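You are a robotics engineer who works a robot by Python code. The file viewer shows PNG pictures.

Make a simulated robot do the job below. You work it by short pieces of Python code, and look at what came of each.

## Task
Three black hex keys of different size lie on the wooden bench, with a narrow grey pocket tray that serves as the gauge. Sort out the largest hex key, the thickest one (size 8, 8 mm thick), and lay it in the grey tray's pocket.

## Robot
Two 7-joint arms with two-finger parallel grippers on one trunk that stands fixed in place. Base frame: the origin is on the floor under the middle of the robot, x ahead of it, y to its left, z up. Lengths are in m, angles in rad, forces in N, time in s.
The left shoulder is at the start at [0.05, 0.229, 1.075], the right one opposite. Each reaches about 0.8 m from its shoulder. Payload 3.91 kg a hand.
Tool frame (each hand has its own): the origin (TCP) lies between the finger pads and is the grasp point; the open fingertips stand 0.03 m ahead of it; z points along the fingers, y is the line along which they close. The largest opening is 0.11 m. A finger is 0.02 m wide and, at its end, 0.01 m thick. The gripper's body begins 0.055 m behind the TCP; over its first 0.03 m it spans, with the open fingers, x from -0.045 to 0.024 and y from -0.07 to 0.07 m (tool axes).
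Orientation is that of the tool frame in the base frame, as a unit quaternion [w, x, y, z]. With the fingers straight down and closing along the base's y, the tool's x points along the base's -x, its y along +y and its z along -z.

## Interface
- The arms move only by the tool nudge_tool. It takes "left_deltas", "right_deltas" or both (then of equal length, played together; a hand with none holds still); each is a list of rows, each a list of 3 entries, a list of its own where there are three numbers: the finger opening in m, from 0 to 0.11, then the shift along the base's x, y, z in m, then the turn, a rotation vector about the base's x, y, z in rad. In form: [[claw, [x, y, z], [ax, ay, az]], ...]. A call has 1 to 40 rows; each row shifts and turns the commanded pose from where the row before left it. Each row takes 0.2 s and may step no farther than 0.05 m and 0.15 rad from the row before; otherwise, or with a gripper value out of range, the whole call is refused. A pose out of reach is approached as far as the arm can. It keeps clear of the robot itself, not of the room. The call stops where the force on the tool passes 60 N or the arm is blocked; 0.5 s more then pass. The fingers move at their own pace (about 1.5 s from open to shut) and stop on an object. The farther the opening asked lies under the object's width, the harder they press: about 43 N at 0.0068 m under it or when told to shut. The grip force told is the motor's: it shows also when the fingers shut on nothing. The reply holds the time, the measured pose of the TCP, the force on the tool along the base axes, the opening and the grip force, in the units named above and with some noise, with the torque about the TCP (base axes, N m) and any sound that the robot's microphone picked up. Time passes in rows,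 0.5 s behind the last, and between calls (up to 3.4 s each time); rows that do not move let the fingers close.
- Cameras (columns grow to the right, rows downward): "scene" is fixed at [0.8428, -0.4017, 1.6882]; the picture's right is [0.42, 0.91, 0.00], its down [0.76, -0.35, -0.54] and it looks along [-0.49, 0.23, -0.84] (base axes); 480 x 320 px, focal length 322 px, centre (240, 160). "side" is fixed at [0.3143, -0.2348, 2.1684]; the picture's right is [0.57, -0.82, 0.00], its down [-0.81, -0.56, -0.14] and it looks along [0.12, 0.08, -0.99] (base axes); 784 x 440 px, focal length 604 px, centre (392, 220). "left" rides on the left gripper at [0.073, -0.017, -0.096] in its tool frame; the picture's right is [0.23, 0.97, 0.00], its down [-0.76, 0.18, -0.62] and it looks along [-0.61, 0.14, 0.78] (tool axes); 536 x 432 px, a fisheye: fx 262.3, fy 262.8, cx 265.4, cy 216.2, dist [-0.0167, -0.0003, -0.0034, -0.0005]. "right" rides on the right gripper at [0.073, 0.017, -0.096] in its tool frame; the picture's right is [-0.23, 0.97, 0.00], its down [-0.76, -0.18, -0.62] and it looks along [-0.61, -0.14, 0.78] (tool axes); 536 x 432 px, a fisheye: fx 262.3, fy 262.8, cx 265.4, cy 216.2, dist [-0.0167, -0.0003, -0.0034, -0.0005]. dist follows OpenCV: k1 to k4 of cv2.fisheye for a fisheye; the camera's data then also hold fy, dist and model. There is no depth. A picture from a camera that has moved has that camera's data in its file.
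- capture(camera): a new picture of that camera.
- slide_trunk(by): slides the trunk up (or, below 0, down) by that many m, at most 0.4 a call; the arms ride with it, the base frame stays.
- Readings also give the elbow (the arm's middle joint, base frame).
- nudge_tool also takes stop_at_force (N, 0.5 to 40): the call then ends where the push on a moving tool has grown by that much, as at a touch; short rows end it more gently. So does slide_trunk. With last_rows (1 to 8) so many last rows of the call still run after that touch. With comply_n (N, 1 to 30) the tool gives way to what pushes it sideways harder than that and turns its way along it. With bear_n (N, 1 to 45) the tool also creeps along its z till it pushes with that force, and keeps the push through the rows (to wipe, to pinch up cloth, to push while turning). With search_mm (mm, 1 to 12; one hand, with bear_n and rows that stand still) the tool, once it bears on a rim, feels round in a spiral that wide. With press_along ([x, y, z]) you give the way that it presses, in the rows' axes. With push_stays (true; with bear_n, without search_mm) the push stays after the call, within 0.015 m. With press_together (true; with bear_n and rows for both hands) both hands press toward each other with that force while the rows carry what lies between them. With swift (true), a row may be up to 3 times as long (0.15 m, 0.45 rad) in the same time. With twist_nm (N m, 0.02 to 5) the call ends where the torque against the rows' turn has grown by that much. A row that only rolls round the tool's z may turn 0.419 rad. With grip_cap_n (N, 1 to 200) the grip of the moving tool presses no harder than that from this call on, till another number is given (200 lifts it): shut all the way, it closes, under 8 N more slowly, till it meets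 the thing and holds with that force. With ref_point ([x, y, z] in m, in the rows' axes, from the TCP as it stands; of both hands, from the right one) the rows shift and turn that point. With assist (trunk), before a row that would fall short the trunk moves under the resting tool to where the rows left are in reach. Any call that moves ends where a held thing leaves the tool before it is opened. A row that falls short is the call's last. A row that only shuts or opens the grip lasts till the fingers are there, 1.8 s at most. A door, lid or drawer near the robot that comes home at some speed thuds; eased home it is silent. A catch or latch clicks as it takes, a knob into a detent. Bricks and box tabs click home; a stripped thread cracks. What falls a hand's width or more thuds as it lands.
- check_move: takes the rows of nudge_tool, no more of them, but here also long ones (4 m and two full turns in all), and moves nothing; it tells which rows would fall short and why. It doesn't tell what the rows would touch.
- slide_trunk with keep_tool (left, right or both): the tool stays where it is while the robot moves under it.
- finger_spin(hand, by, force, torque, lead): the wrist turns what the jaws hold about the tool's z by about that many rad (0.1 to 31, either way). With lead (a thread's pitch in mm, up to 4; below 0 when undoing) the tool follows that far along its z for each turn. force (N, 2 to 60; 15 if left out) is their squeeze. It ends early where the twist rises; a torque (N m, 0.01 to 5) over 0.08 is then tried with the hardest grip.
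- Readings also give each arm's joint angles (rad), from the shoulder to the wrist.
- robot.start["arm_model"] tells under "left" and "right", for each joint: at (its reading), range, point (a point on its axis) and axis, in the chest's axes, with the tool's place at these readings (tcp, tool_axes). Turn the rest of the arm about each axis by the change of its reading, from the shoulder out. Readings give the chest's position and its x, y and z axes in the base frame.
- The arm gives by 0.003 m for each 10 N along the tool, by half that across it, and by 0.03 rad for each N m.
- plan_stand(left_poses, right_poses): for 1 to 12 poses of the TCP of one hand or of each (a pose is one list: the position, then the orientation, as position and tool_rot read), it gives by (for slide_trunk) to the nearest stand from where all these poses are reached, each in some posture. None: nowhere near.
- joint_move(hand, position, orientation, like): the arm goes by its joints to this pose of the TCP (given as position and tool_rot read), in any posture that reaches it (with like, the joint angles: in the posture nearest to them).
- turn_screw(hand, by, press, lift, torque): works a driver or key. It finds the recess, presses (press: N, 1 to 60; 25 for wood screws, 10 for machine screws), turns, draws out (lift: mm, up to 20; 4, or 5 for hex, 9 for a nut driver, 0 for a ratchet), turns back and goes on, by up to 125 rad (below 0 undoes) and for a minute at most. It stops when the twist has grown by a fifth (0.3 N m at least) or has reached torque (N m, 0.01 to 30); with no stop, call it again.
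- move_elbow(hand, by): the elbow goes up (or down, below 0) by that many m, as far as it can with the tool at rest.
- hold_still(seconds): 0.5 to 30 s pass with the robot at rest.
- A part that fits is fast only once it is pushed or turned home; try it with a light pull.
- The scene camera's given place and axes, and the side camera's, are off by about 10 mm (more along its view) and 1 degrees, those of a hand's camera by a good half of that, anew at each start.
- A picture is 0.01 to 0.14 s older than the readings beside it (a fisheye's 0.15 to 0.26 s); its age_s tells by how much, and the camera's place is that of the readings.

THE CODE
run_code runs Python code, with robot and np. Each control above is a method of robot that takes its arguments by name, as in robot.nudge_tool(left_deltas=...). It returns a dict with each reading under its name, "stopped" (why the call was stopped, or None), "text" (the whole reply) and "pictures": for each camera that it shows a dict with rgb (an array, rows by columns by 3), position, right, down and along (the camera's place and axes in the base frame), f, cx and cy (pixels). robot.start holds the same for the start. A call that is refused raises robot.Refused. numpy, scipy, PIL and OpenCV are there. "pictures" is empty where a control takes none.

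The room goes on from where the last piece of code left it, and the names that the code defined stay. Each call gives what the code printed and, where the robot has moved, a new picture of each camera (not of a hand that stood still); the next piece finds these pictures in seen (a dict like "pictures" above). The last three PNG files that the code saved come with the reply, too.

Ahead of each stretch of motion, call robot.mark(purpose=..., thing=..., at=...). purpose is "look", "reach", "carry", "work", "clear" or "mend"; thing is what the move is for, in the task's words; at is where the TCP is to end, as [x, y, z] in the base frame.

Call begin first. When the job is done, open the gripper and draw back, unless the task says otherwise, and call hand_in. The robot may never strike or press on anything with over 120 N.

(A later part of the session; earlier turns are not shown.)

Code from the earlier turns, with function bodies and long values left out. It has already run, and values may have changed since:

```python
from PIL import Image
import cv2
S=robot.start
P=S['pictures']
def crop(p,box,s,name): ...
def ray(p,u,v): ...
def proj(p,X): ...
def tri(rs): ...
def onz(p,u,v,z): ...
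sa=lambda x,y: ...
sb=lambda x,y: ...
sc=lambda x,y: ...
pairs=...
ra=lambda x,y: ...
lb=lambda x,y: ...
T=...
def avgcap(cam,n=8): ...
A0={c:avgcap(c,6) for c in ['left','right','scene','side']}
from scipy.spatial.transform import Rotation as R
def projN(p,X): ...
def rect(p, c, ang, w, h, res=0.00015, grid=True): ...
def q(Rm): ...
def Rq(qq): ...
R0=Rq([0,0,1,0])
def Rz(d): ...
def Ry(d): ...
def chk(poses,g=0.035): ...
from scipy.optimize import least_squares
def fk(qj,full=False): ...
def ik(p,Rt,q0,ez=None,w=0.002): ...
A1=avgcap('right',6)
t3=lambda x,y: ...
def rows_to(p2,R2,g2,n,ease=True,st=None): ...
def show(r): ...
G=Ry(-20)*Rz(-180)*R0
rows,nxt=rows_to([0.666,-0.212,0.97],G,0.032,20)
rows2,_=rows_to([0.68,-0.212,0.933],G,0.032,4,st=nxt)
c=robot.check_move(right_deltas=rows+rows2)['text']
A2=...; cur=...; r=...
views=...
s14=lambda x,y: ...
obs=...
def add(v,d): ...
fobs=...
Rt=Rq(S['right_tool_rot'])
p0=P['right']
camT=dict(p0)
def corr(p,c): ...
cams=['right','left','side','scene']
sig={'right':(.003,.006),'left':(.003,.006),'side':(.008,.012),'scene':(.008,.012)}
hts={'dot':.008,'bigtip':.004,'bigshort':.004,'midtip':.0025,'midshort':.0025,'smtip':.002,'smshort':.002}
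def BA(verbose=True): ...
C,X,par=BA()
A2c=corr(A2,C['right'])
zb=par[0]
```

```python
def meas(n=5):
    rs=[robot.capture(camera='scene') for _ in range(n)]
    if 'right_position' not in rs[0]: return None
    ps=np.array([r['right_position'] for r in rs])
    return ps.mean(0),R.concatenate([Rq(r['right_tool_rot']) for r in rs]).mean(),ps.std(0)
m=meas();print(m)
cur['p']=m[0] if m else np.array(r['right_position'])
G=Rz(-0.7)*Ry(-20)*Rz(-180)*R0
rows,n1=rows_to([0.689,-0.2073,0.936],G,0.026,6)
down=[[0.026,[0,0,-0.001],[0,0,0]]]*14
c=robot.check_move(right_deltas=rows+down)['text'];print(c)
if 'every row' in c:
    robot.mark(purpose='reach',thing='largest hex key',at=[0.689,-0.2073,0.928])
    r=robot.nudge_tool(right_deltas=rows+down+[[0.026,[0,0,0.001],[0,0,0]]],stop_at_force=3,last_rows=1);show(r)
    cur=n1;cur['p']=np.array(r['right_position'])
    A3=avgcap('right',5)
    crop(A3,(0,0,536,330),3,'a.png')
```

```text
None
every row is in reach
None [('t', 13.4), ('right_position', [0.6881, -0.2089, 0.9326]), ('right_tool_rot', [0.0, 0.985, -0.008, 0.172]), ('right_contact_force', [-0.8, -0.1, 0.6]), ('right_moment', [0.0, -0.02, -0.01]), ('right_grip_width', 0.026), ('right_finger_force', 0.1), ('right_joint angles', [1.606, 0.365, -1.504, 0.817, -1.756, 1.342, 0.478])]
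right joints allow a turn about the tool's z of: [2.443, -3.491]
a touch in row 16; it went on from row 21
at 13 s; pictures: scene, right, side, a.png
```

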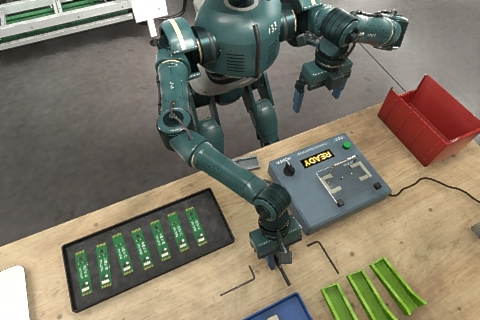

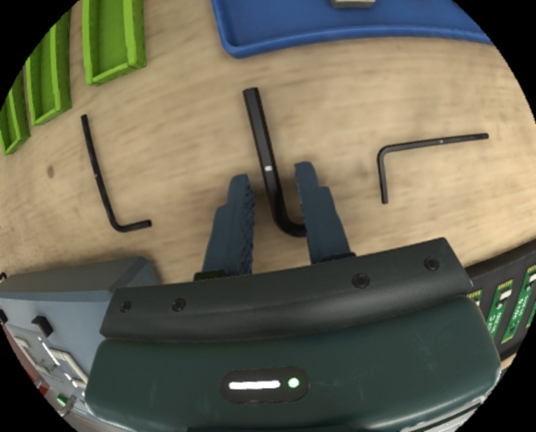

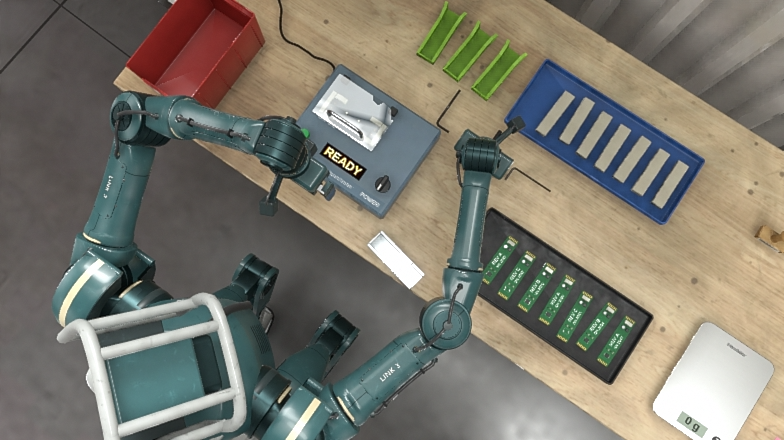

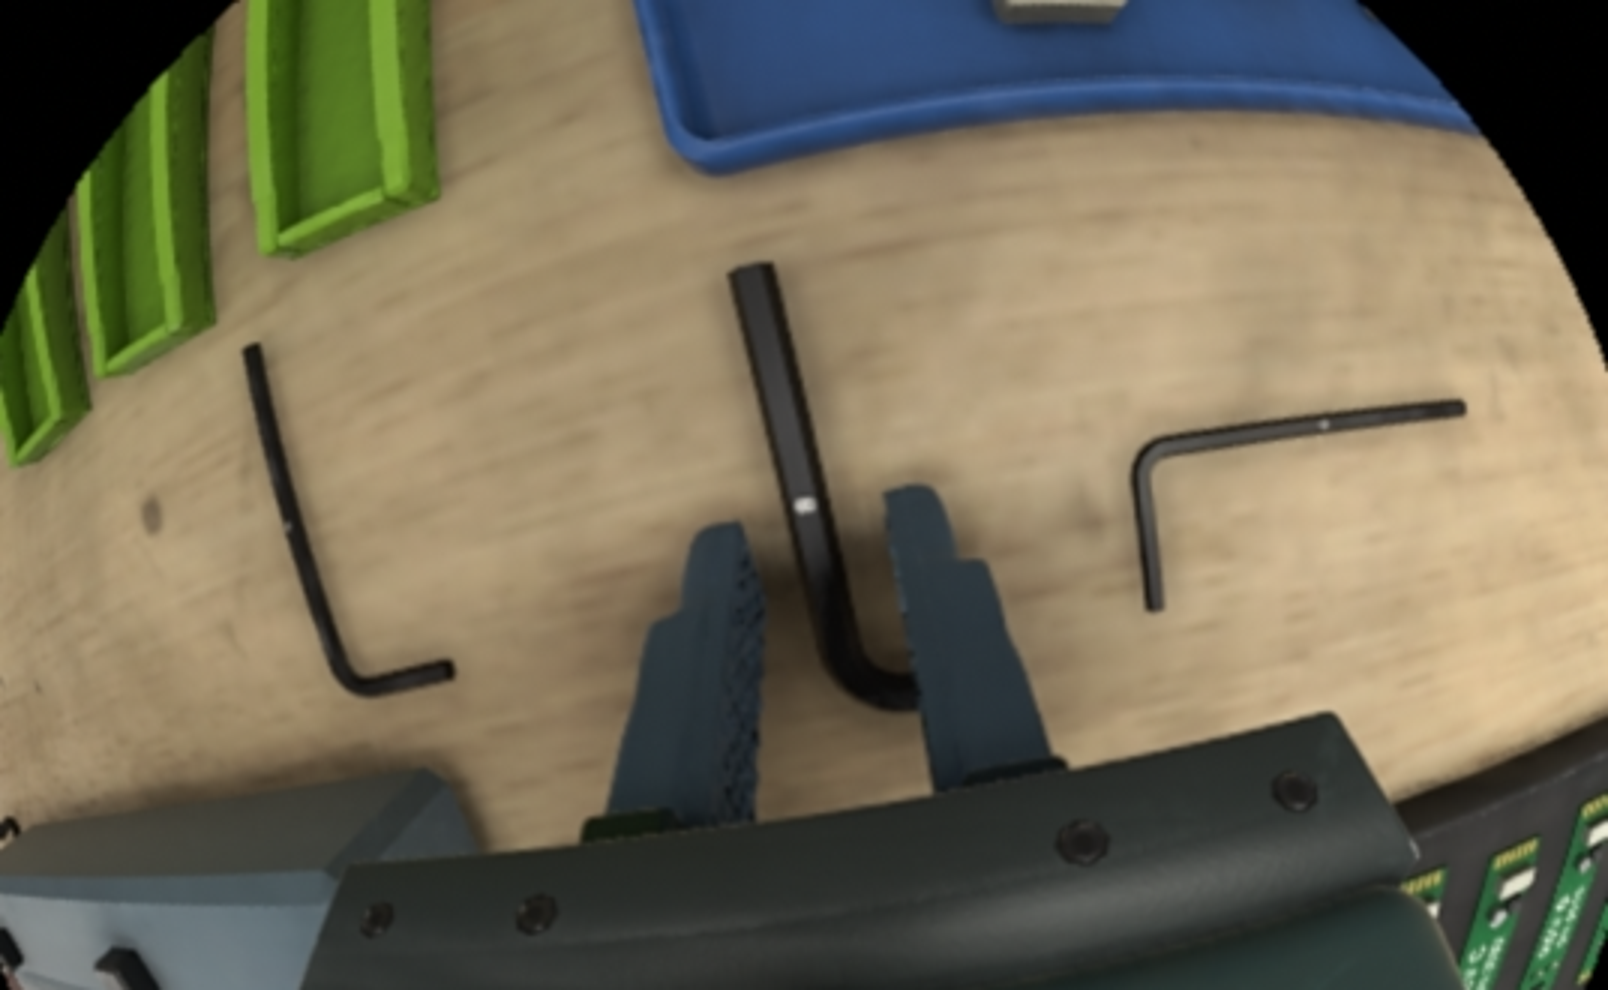

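```python
def tcp_of(p):
    B=np.array([p['right'],p['down'],p['along']]).T;Bt=np.array([camT['right'],camT['down'],camT['along']]).T
    Rm=R.from_matrix(B@np.linalg.inv(Bt));return p['position']-Rm.apply(camT['position']),Rm
for p in [A0['right'],A1,A2,A3]:
    a,b=tcp_of(p);print(a,np.array(q(b)))
print(np.array([robot.capture(camera='right')['pictures']['right']['position'] for _ in range(4)]))
views['r3']=(A3,'right')
add('r3',{'dot':(805,505),'bigtip':(750,267),'smshort':(1155,610),'smtip':(1465,407),'midshort':(453,669),'midtip':(251,345),'knot2':(152,515)})
add('r3',{'smdot':(1324,425),'middot':(287,526)});add('r2',{'smdot':(1228,336),'middot':(346,413)});hts.update(smdot=.004,middot=.005)
fobs+=[(.026,1,-1,t3(739,522)),(.026,1,1,t3(884,494))]
C,X,par=BA()
```

```text
[ 0.3424 -0.3849  1.1296] [-0.     0.002  1.     0.   ]
[ 0.444  -0.2944  1.0303] [-0.0005  0.5002  0.8659  0.0008]
[ 0.6673 -0.2106  0.9697] [-0.0013  0.985   0.0002  0.1726]
[ 0.6878 -0.2082  0.9322] [-0.0006  0.985  -0.0082  0.1724]
[[ 0.7236 -0.2262  1.0472]
 [ 0.7236 -0.2262  1.0472]
 [ 0.7236 -0.2262  1.0472]
 [ 0.7236 -0.2262  1.0472]]
{'right': array([-0.0053,  0.0009, -0.0079,  0.0015,  0.0044,  0.0039]), 'left': array([ 0.0002,  0.0078, -0.0027,  0.0005,  0.0027, -0.0031]), 'side': array([-0.0018, -0.0033,  0.0112, -0.0002, -0.001 ,  0.006 ]), 'scene': array([ 0.0062,  0.0006, -0.0201,  0.0119,  0.019 , -0.0015])} 
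zb,zr,fw,fz,go [0.9013 0.9162 0.0092 0.0286 0.0021] [0.0024 0.0024 0.0002 0.002  0.0006] rms 1.109117125578451
  res ('r2', 'dot', (261.8333333333333, 128.5)) [0.3382 5.536 ]
  res ('r2', 'bigtip', (249.16666666666666, 67.16666666666667)) [-0.4068  3.9966]
  res ('r2', 'smshort', (360.1666666666667, 161.5)) [1.102  4.3233]
  res ('r2', 'midshort', (160.16666666666666, 178.16666666666666)) [0.5988 5.1389]
  res ('r2', 'midtip', (107.5, 87.16666666666667)) [-1.0953  4.9182]
  res ('r2', 'knot2', (70.5, 136.83333333333334)) [-0.2362  5.9229]
  res ('r2', 'smdot', (408.8333333333333, 111.5)) [0.3487 2.434 ]
  res ('r2', 'middot', (114.83333333333333, 137.16666666666666)) [-0.1366  5.2354]
bigshort [ 0.6634 -0.2386  0.9052]
bigtip [ 0.7542 -0.2081  0.9055]
chip1 [ 0.4841 -0.3547  0.9083]
chip3 [ 0.4812 -0.4502  0.9085]
dot [ 0.7072 -0.2076  0.909 ]
kn3 [ 0.4328 -0.2861  0.9013]
kn4 [ 0.4241 -0.3765  0.9013]
kn5 [ 0.4468 -0.0562  0.9013]
kn6 [ 0.4059 -0.5913  0.9013]
kn7 [0.4333 0.2078 0.9013]
knot [ 0.6603 -0.1801  0.9012]
knot2 [ 0.7547 -0.0269  0.9012]
middot [ 0.7346 -0.0869  0.9064]
midshort [ 0.6896 -0.1191  0.9034]
midtip [ 0.781  -0.0872  0.9039]
smdot [ 0.7048 -0.3196  0.9055]
smshort [ 0.671  -0.2743  0.903 ]
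smtip [ 0.7046 -0.3674  0.9035]
trayA [ 0.4327 -0.1213  0.9163]
trayB [ 0.3909 -0.1129  0.9162]
trayC [ 0.3657 -0.2378  0.9162]
trayD [ 0.4074 -0.2457  0.9162]
at 13 s; pictures: none, as the robot has not moved
```

```python
def BA(verbose=True):
    names=sorted({o[1] for o in obs})
    X0=[tri([ray(views[v][0],*uv) for v,k,uv in obs if k==n])[0] for n in names]
    rv=[v for v in views if views[v][1]=='right'];n0=29+6*len(rv)
    def un(x):
        C={c:x[6*i:6*i+6] for i,c in enumerate(cams)};E={v:x[29+6*i:35+6*i] for i,v in enumerate(rv)}
        V={v:corr(p,C[c]+E.get(v,0)) for v,(p,c) in views.items()}
        return C,E,V,dict(zip(names,x[n0:].reshape(-1,3)))
    def f(x):
        C,E,V,X=un(x);zb,zr,fw,fz,go=x[24:29]
        r=[(proj(V[v],X[k])-uv)/0.6 for v,k,uv in obs]
        ct=corr(camT,C['right'])
        r+=[(proj(ct,[sx*fw,sy*(g+go)/2,fz])-uv)/0.8 for g,sx,sy,uv in fobs]
        r+=[[(fz-.03)/.002,(fw-.01)/.003,go/.004]]
        for c in cams: r+=[C[c][:3]/sig[c][0],C[c][3:]/sig[c][1]]
        for v in rv: r+=[E[v][:3]/.0012,E[v][3:]/.005]
        for n in names:
            if n.startswith('kn'): r.append([(X[n][2]-zb)/.0003])
            elif n.startswith('tray'): r.append([(X[n][2]-zr)/.0003])
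            elif n in hts: r.append([(X[n][2]-zb-hts[n])/.0007])
        return np.concatenate(r)
    s=least_squares(f,np.concatenate([np.zeros(24),[.9,.913,.01,.03,0],np.zeros(6*len(rv)),np.ravel(X0)]),x_scale=.001)
    x=s.x;sd=np.sqrt(np.diag(np.linalg.inv(s.jac.T@s.jac)))
    C,E,V,X=un(x)
    print(C,'\n',E,'\nzb,zr,fw,fz,go',x[24:29],sd[24:29],'rms',np.sqrt(np.mean(s.fun**2)))
    for i,o in enumerate(obs+fobs):
        e=s.fun[2*i:2*i+2]
        if np.abs(e).max()>1.8: print('  res',o[:3],e)
    for n in names:
        if n.startswith(('tray','big','dot')): print(n,X[n])
    return C,X,x[24:29],V
C,X,par,V=BA()
def toolpose(v):
    p=V[v];ct=corr(camT,C['right'])
    B=np.array([p['right'],p['down'],p['along']]).T;Bt=np.array([ct['right'],ct['down'],ct['along']]).T
    Rm=R.from_matrix(B@np.linalg.inv(Bt));return p['position']-Rm.apply(ct['position']),Rm
tp,tR=toolpose('r3');print(tp,[tp+tR.apply([s*par[2],0,par[3]]) for s in (-1,1)])
crop(A3,(200,130,340,260),8,'a.png')
```

```text
{'right': array([-0.0043, -0.0011, -0.0046,  0.0019, -0.0023,  0.0017]), 'left': array([ 0.0005,  0.0034,  0.0003, -0.0019,  0.0042, -0.0039]), 'side': array([-0.0001, -0.0014,  0.009 ,  0.0006, -0.0026,  0.0049]), 'scene': array([ 0.0056, -0.001 , -0.0196,  0.0066,  0.0192, -0.003 ])} 
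 {'r0': array([ 0.0003, -0.0006, -0.0001,  0.0025,  0.0003, -0.0012]), 'r1': array([ 0.0005,  0.0002, -0.0004,  0.0013,  0.0033, -0.0003]), 'r2': array([ 0.0006,  0.0012,  0.0001, -0.0035,  0.003 , -0.0044]), 'r3': array([ 0.0004, -0.0009,  0.0005,  0.0002, -0.0003,  0.0028])} 
zb,zr,fw,fz,go [0.8953 0.9095 0.0091 0.0318 0.0018] [0.0021 0.0021 0.0002 0.0016 0.0005] rms 0.4332790826708715
bigshort [ 0.6648 -0.2386  0.8994]
bigtip [ 0.7557 -0.2082  0.8997]
dot [ 0.7084 -0.2078  0.9031]
trayA [ 0.4323 -0.1214  0.9096]
trayB [ 0.3903 -0.1132  0.9095]
trayC [ 0.3653 -0.2381  0.9094]
trayD [ 0.4074 -0.2461  0.9095]
[ 0.6884 -0.2087  0.9313] [array([ 0.6907, -0.2086,  0.8983]), array([ 0.7078, -0.2089,  0.9045])]
at 13 s; pictures: a.png
```

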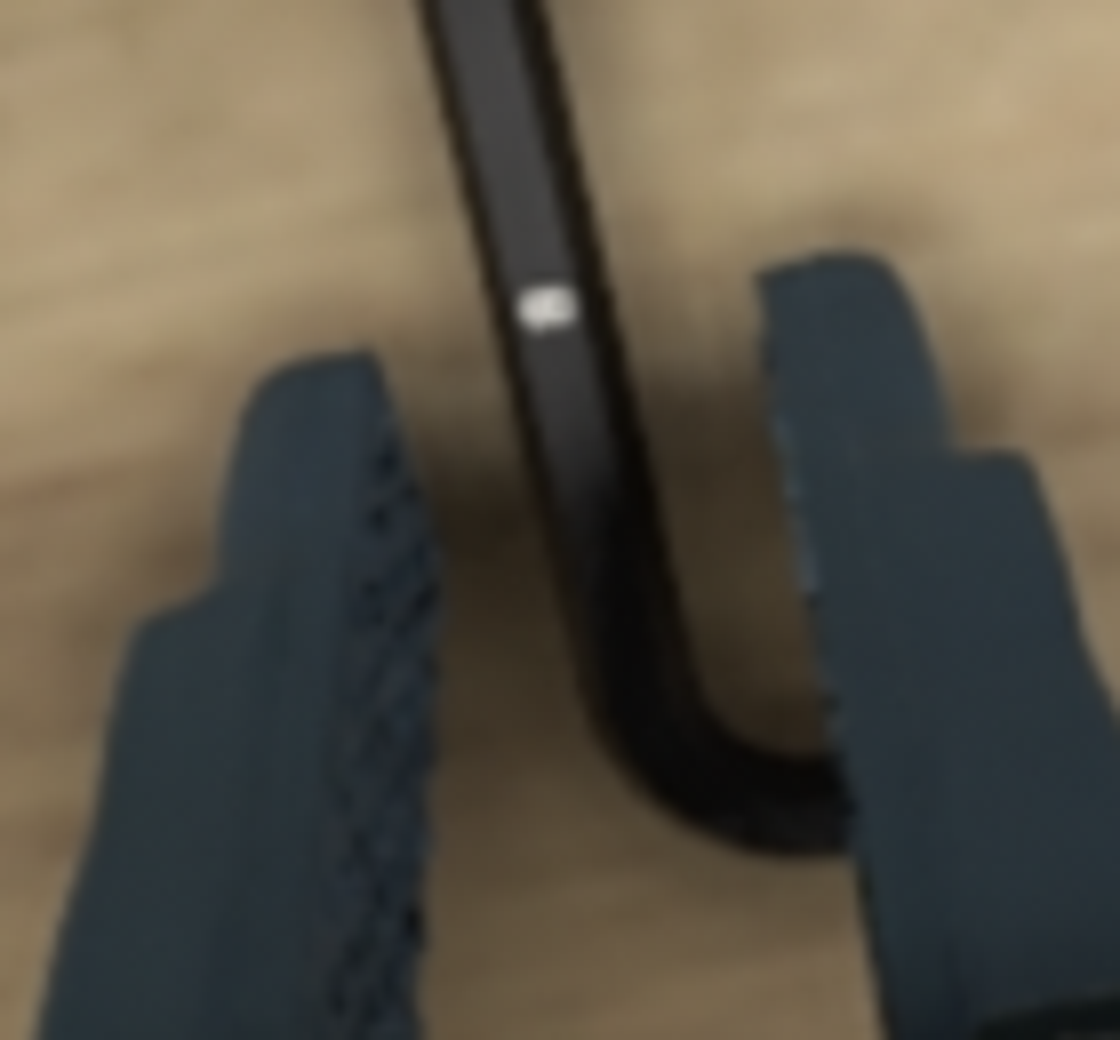

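```python
robot.mark(purpose='reach',thing='largest hex key',at=[0.688,-0.208,0.931])
Z=[0,0,0]
r=robot.nudge_tool(right_deltas=[[0.018,[0,0.0008,-0.0016],Z],[0.0,Z,Z],[0.0,Z,Z],[0.0,Z,Z]],grip_cap_n=25);show(r)
A4=avgcap('right',4)
crop(A4,(200,70,340,260),6,'a.png')
```

```text
None [('t', 14.9), ('right_position', [0.6889, -0.2087, 0.9314]), ('right_tool_rot', [0.0, 0.985, -0.007, 0.173]), ('right_contact_force', [-0.2, -1.3, 1.7]), ('right_moment', [-0.03, 0.0, 0.0]), ('right_grip_width', 0.0077), ('right_finger_force', 25.3), ('right_joint angles', [1.606, 0.363, -1.504, 0.817, -1.759, 1.339, 0.482])]
right joints allow a turn about the tool's z of: [2.443, -3.491]
at 15 s; pictures: scene, right, side, a.png
```

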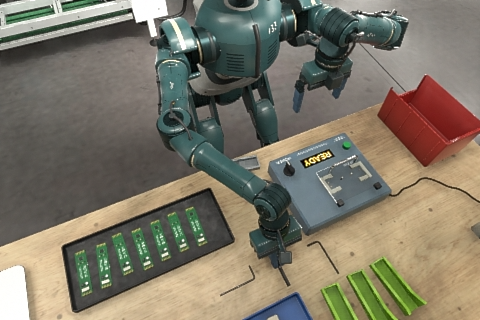

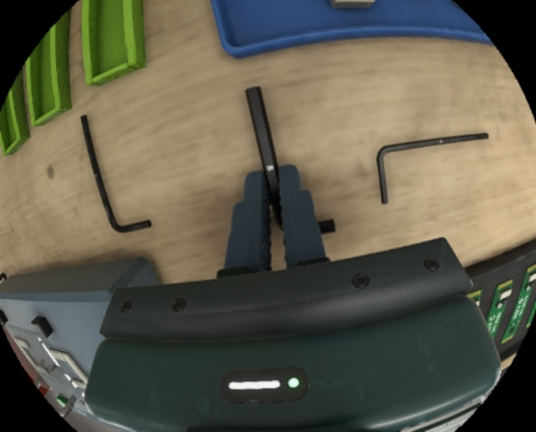

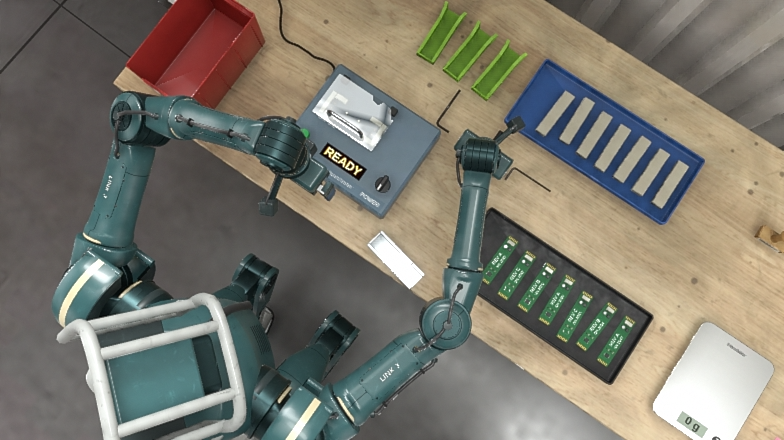

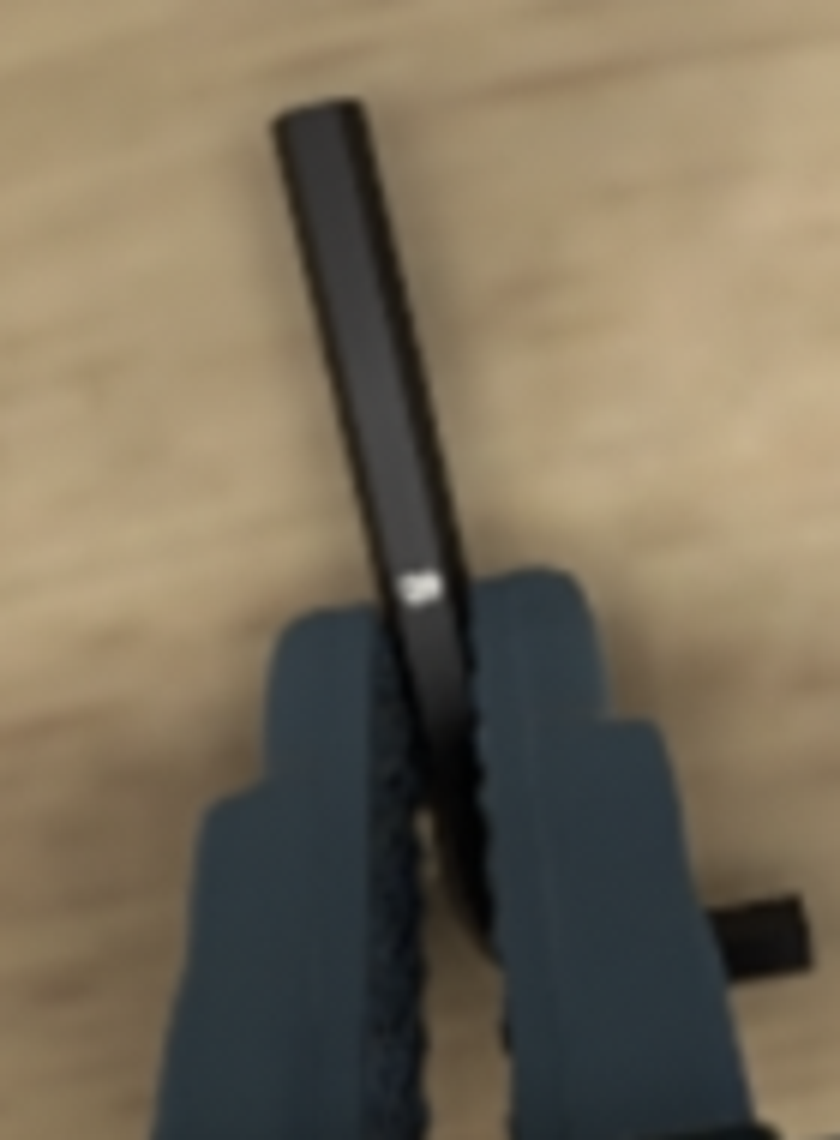

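```python
cur={'p':np.array([0.6885,-0.2085,0.931]),'R':G,'g':0.0}
robot.mark(purpose='carry',thing='largest hex key',at=[0.39,-0.187,0.947])
rows,n1=rows_to([0.675,-0.2075,0.975],G,0.0,5)
r=robot.nudge_tool(right_deltas=rows);show(r);cur=n1
A5=avgcap('right',4)
Image.fromarray(np.hstack([np.array(Image.fromarray(p['rgb']).crop((200,70,350,260)).resize((750,950),Image.BICUBIC)) for p in (A4,A5)])).save('a.png')
```

```text
None [('t', 16.3), ('right_position', [0.6747, -0.2075, 0.9748]), ('right_tool_rot', [-0.001, 0.985, -0.007, 0.173]), ('right_contact_force', [0.6, -1.0, -1.1]), ('right_moment', [0.0, 0.01, -0.01]), ('right_grip_width', 0.0077), ('right_finger_force', 25.3), ('right_joint angles', [1.674, 0.405, -1.489, 0.904, -1.742, 1.421, 0.518])]
right joints allow a turn about the tool's z of: [2.443, -3.491]
at 16 s; pictures: scene, right, side, a.png
```

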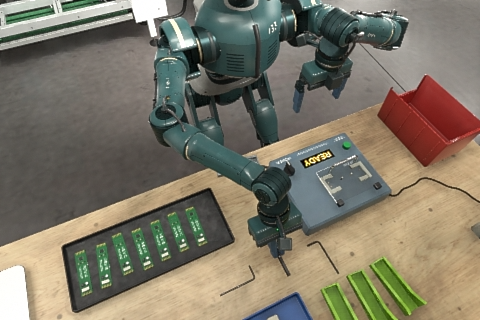

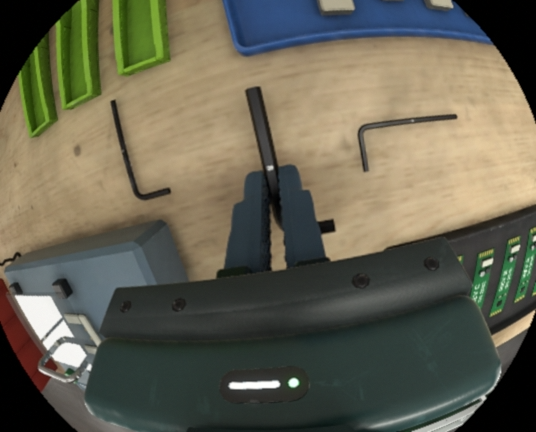

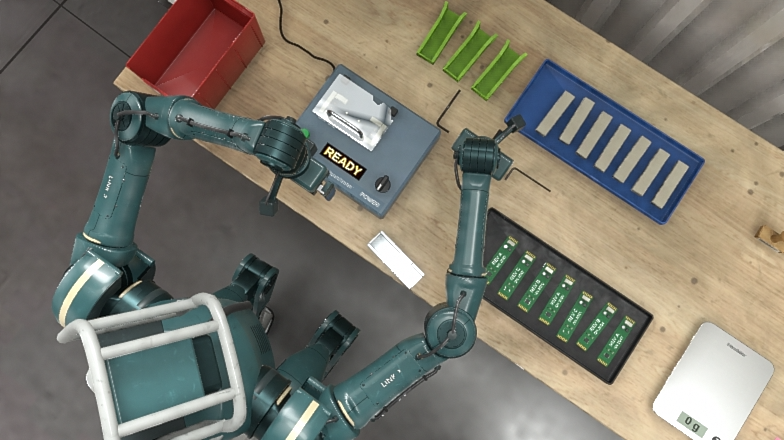

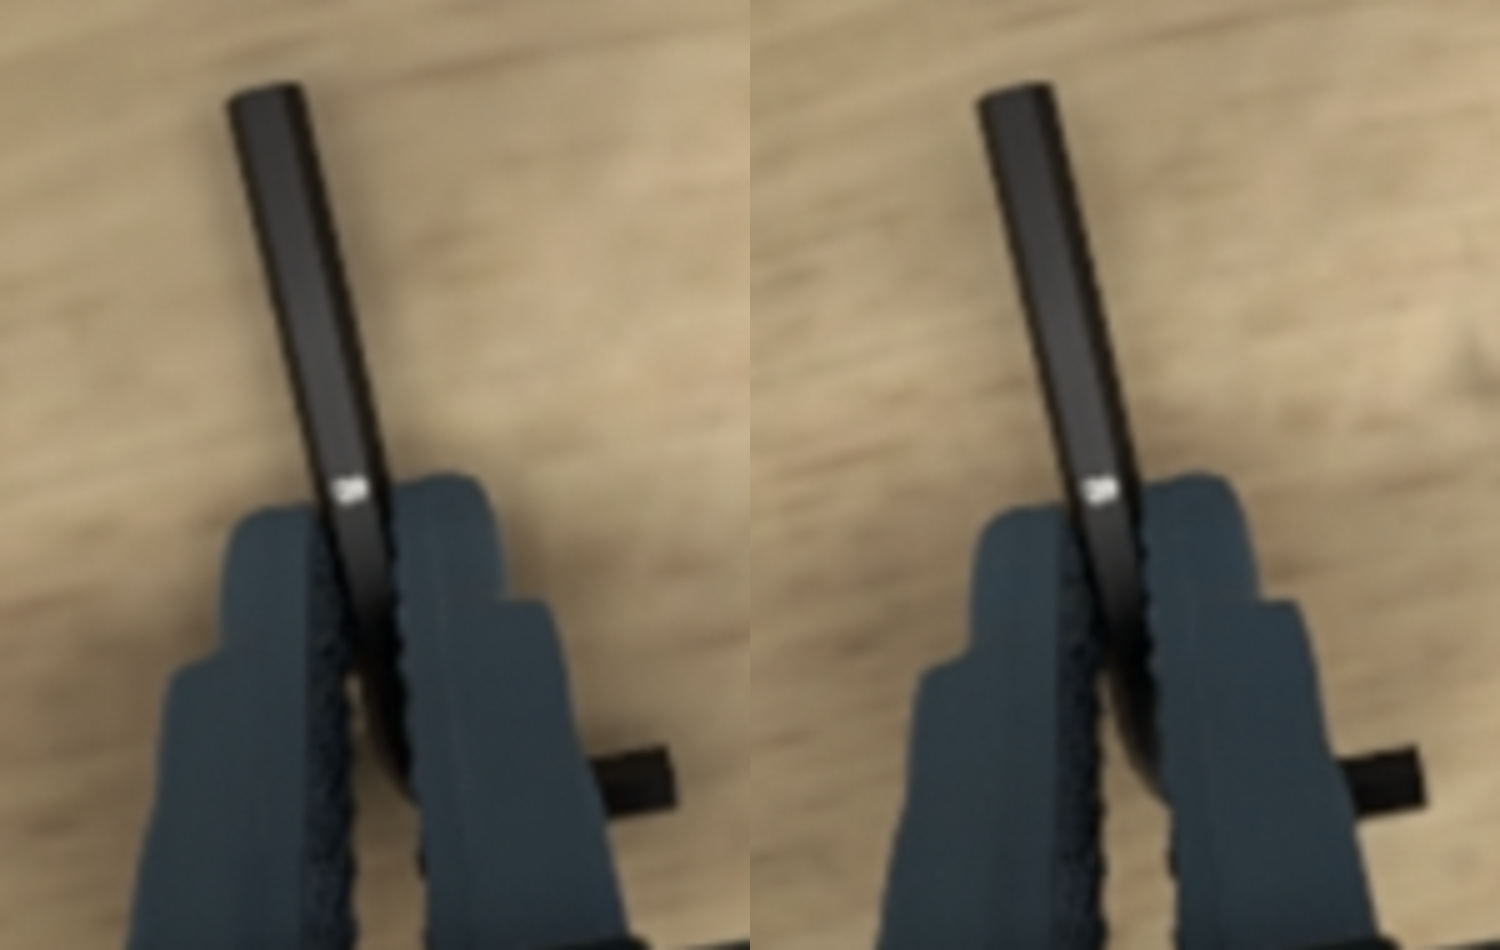

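```python
GP=Rz(63.1)*G
rows,n1=rows_to([0.3897,-0.188,0.962],GP,0.0,16)
rows2,_=rows_to([0.3897,-0.188,0.94],GP,0.0,3,st=n1)
c=robot.check_move(right_deltas=rows+rows2)['text'];print(c)
if 'every row' in c:
    r=robot.nudge_tool(right_deltas=rows);show(r);cur=n1
    A6=avgcap('right',6)
    crop(A6,(0,0,536,330),3,'a.png')
    crop(A6,(170,50,380,320),5,'b.png')
```

```text
every row is in reach
None [('t', 19.9), ('right_position', [0.3881, -0.188, 0.9616]), ('right_tool_rot', [-0.093, 0.842, 0.51, 0.149]), ('right_contact_force', [0.2, 0.3, -0.5]), ('right_moment', [0.0, -0.03, -0.02]), ('right_grip_width', 0.0077), ('right_finger_force', 24.9), ('right_joint angles', [1.583, 1.114, -1.353, 2.19, -1.428, 1.401, 0.002])]
right joints allow a turn about the tool's z of: [2.967, -2.967]
at 20 s; pictures: scene, right, side, a.png, b.png
```

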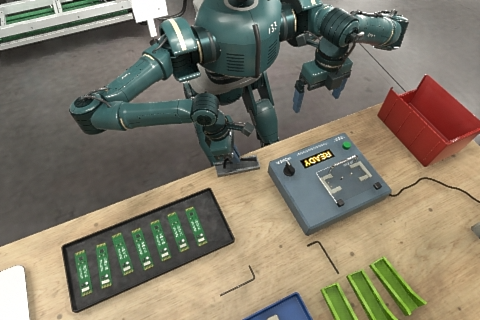

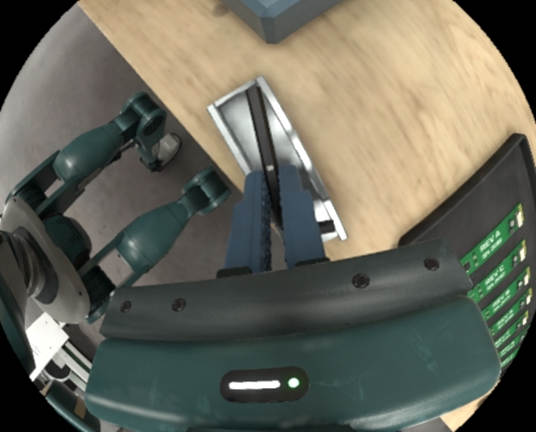

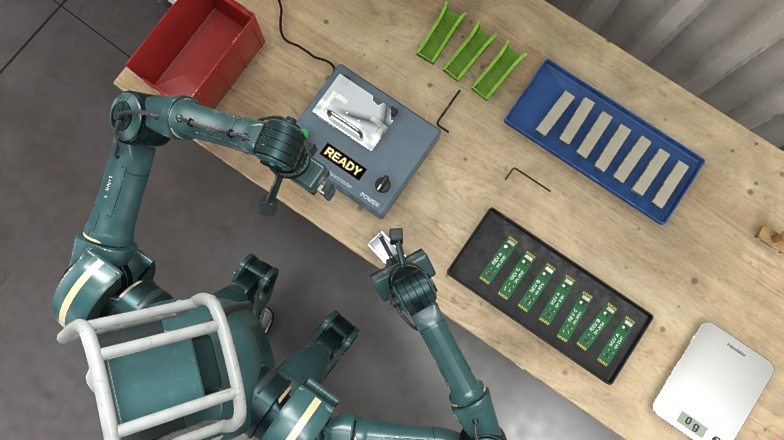

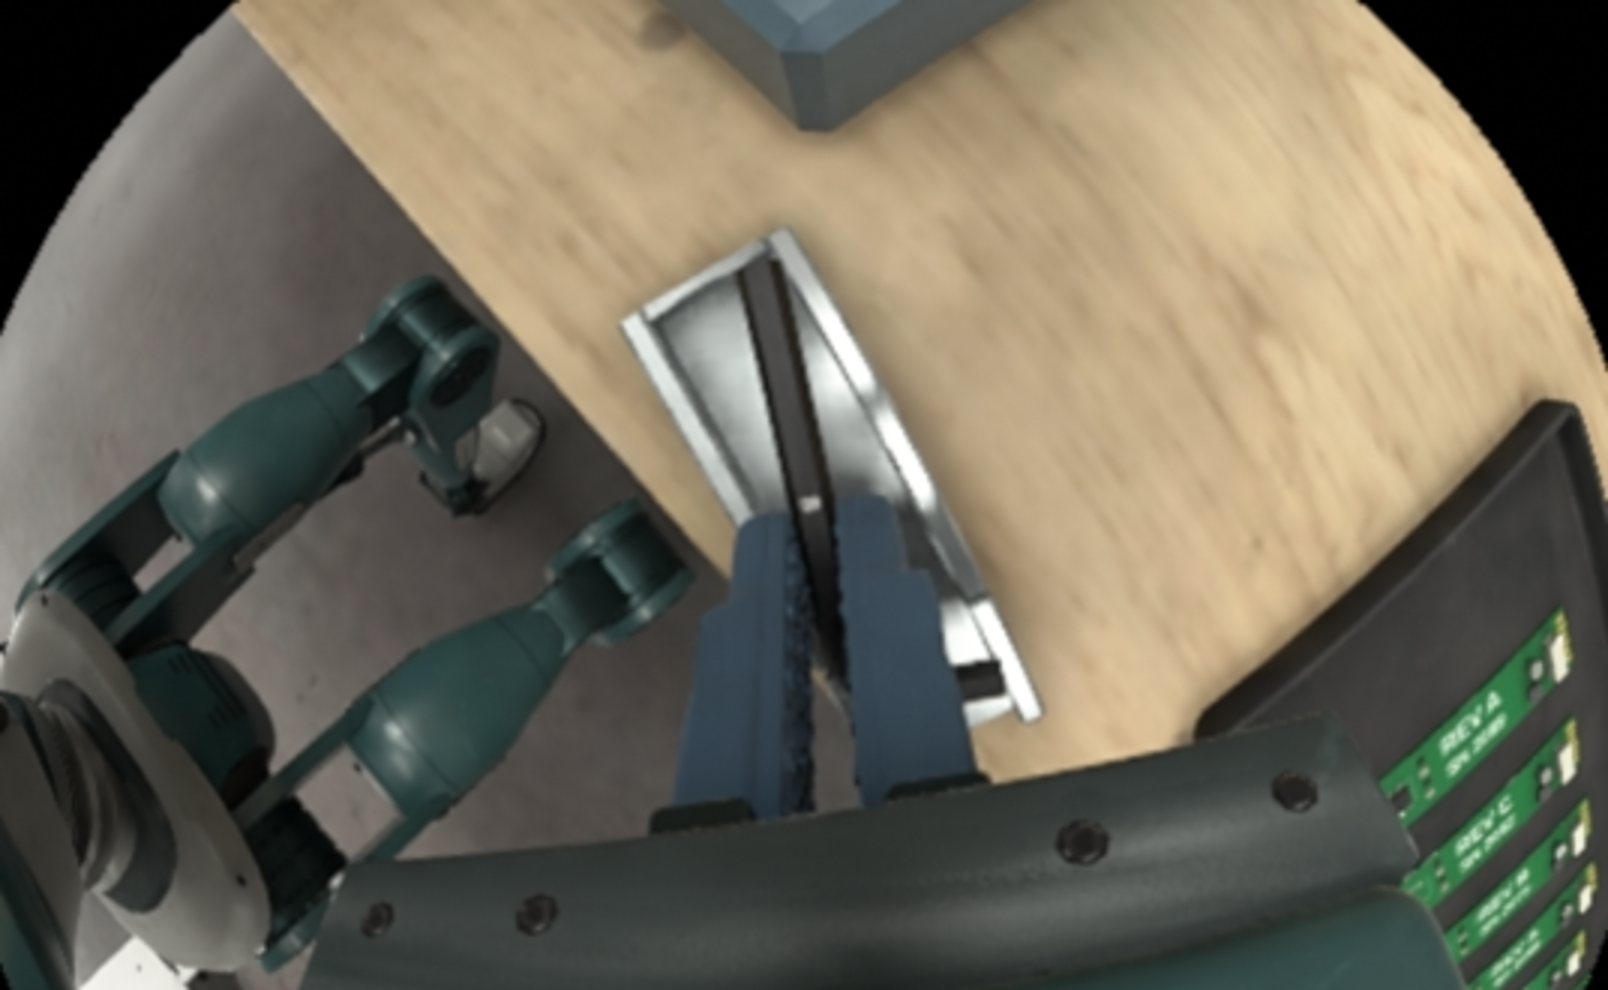

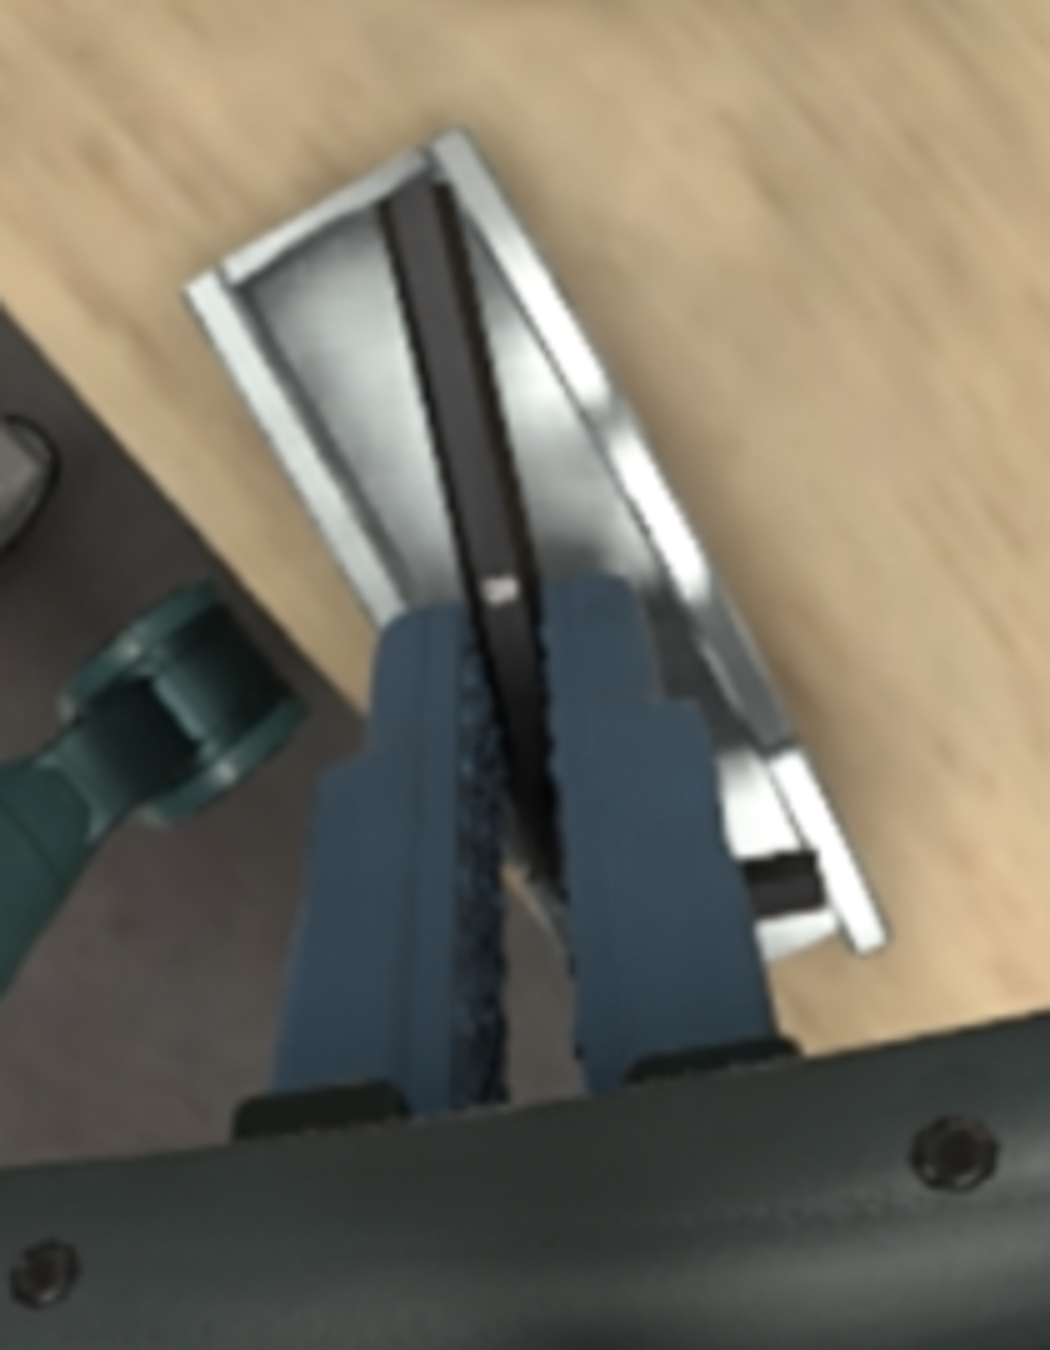

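```python
b5=lambda x,y:(170+x/5-.5,50+y/5-.5)
views['r4']=(A4,'right');views['r5']=(A5,'right');views['r6']=(A6,'right')
for k,v in {'trayA':(458,124),'trayB':(182,289),'trayD':(891,943),'trayM':(780,749)}.items(): obs.append(('r6',k,b5(*v)))
add('r6',{'kn5':(663,31),'kn8':(1258,543)});add('r1',{'kn8':(963,294),'trayM':(785,96)});obs.append(('l','trayM',lb(236,372)))
def track(pa,pb,uv,guess,h=7):
    ga=cv2.cvtColor(pa['rgb'],cv2.COLOR_RGB2GRAY);gb=cv2.cvtColor(pb['rgb'],cv2.COLOR_RGB2GRAY)
    up=lambda g,c,s:cv2.resize(cv2.getRectSubPix(g,(2*s+1,2*s+1),(float(c[0]),float(c[1]))),None,fx=8,fy=8,interpolation=cv2.INTER_CUBIC)
    m=cv2.matchTemplate(up(gb,guess,h+8),up(ga,uv,h),cv2.TM_CCOEFF_NORMED);_,s,_,l=cv2.minMaxLoc(m)
    return tuple(np.array(guess)+np.array(l)/8-8),s
for src,dst in [('r3','r4'),('r2','r5')]:
    for v,k,uv in list(obs):
        if v==src and k not in('dot','bigtip'):
            u,s=track(views[src][0],views[dst][0],uv,proj(corr(views[dst][0],C['right']),X[k]))
            if s>.85: obs.append((dst,k,u))
def BA():
    names=sorted({o[1] for o in obs})
    X0=[tri([ray(views[v][0],*uv) for v,k,uv in obs if k==n])[0] for n in names]
    rv=[v for v in views if views[v][1]=='right'];n0=29+6*len(rv)
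    def un(x):
        C={c:x[6*i:6*i+6] for i,c in enumerate(cams)};E={v:x[29+6*i:35+6*i] for i,v in enumerate(rv)}
        V={v:corr(p,C[c]+E.get(v,0)) for v,(p,c) in views.items()}
        return C,E,V,dict(zip(names,x[n0:].reshape(-1,3)))
    def f(x):
        C,E,V,X=un(x);zb,zr,fw,fz,go=x[24:29]
        r=[(proj(V[v],X[k])-uv)/0.6 for v,k,uv in obs]
        ct=corr(camT,C['right'])
        r+=[(proj(ct,[sx*fw,sy*(g+go)/2,fz])-uv)/0.8 for g,sx,sy,uv in fobs]
        r+=[[(fz-.03)/.002,(fw-.01)/.003,go/.004]]
        B=lambda p:np.array([p['right'],p['down'],p['along']]).T
        tipz=(V['r4']['position']+B(V['r4'])@B(ct).T@(np.array([-fw,0,fz])-ct['position']))[2]
        r.append([(tipz-zb-.0006)/.0006])
        for c in cams: r+=[C[c][:3]/sig[c][0],C[c][3:]/sig[c][1]]
        for v in rv: r+=[E[v][:3]/.0012,E[v][3:]/.005]
        for n in names:
            if n.startswith('kn'): r.append([(X[n][2]-zb)/.0003])
            elif n.startswith('tray'): r.append([(X[n][2]-zr)/.0003])
            elif n in hts: r.append([(X[n][2]-zb-hts[n])/.0007])
        return np.concatenate(r)
    s=least_squares(f,np.concatenate([np.zeros(24),[.9,.913,.01,.03,0],np.zeros(6*len(rv)),np.ravel(X0)]),x_scale=.001)
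    x=s.x;sd=np.sqrt(np.diag(np.linalg.inv(s.jac.T@s.jac)))
    C,E,V,X=un(x)
    print(C['right'],'\nzb,zr,fw,fz,go',x[24:29],sd[24:29],'rms',np.sqrt(np.mean(s.fun**2)))
    for i,o in enumerate(obs+fobs):
        e=s.fun[2*i:2*i+2]
        if np.abs(e).max()>1.8: print('  res',o[:3],e)
    for n in names:
        if n.startswith(('tray','big','dot')): print(n,X[n])
    return C,X,x[24:29],V
C,X,par,V=BA();zb,zr=par[:2]
for v in ['r3','r4','r5','r6']: a,b=toolpose(v);print(v,a,np.array(q(b)))
mA=(X['trayA']+X['trayB'])/2;mC=(X['trayC']+X['trayD'])/2;ang=np.arctan2(*(mA-mC)[[1,0]]);tc=(mA+mC)/2;print(tc,np.degrees(ang))
zk=zb+.004+toolpose('r6')[0][2]-toolpose('r4')[0][2]
Image.fromarray(np.vstack([rect(V['r6'],[tc[0],tc[1],z],ang,.14,.055,.0001) for z in (zr,zk)])).save('a.png')
Image.fromarray(np.vstack([rect(V[v],(0.708,-0.22,zb+.004),0,.12,.055,.0001) for v in ('r3','r4')])).save('b.png')
```

```text
[-0.0045 -0.0011 -0.0059  0.0009 -0.0017  0.0032] 
zb,zr,fw,fz,go [0.8973 0.9116 0.0092 0.0319 0.0023] [0.0017 0.0017 0.0002 0.0015 0.0004] rms 0.44263193444031645
bigshort [ 0.6643 -0.2383  0.9014]
bigtip [ 0.7552 -0.2079  0.9017]
dot [ 0.7081 -0.2076  0.9051]
trayA [ 0.4318 -0.1211  0.9116]
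trayB [ 0.3902 -0.113   0.9115]
trayC [ 0.3651 -0.2377  0.9115]
trayD [ 0.4071 -0.2458  0.9116]
trayM [ 0.4114 -0.2124  0.9116]
r3 [ 0.6878 -0.2083  0.9317] [-0.0007  0.9851 -0.0091  0.1719]
r4 [ 0.6879 -0.2084  0.9315] [-0.0003  0.9851 -0.0096  0.172 ]
r5 [ 0.6744 -0.2067  0.9732] [ 0.001   0.9848 -0.0088  0.1734]
r6 [ 0.3893 -0.1883  0.9619] [-0.0893  0.8439  0.5071  0.1507]
[ 0.3986 -0.1794  0.9115] 78.72276065986081
at 20 s; pictures: a.png, b.png
```

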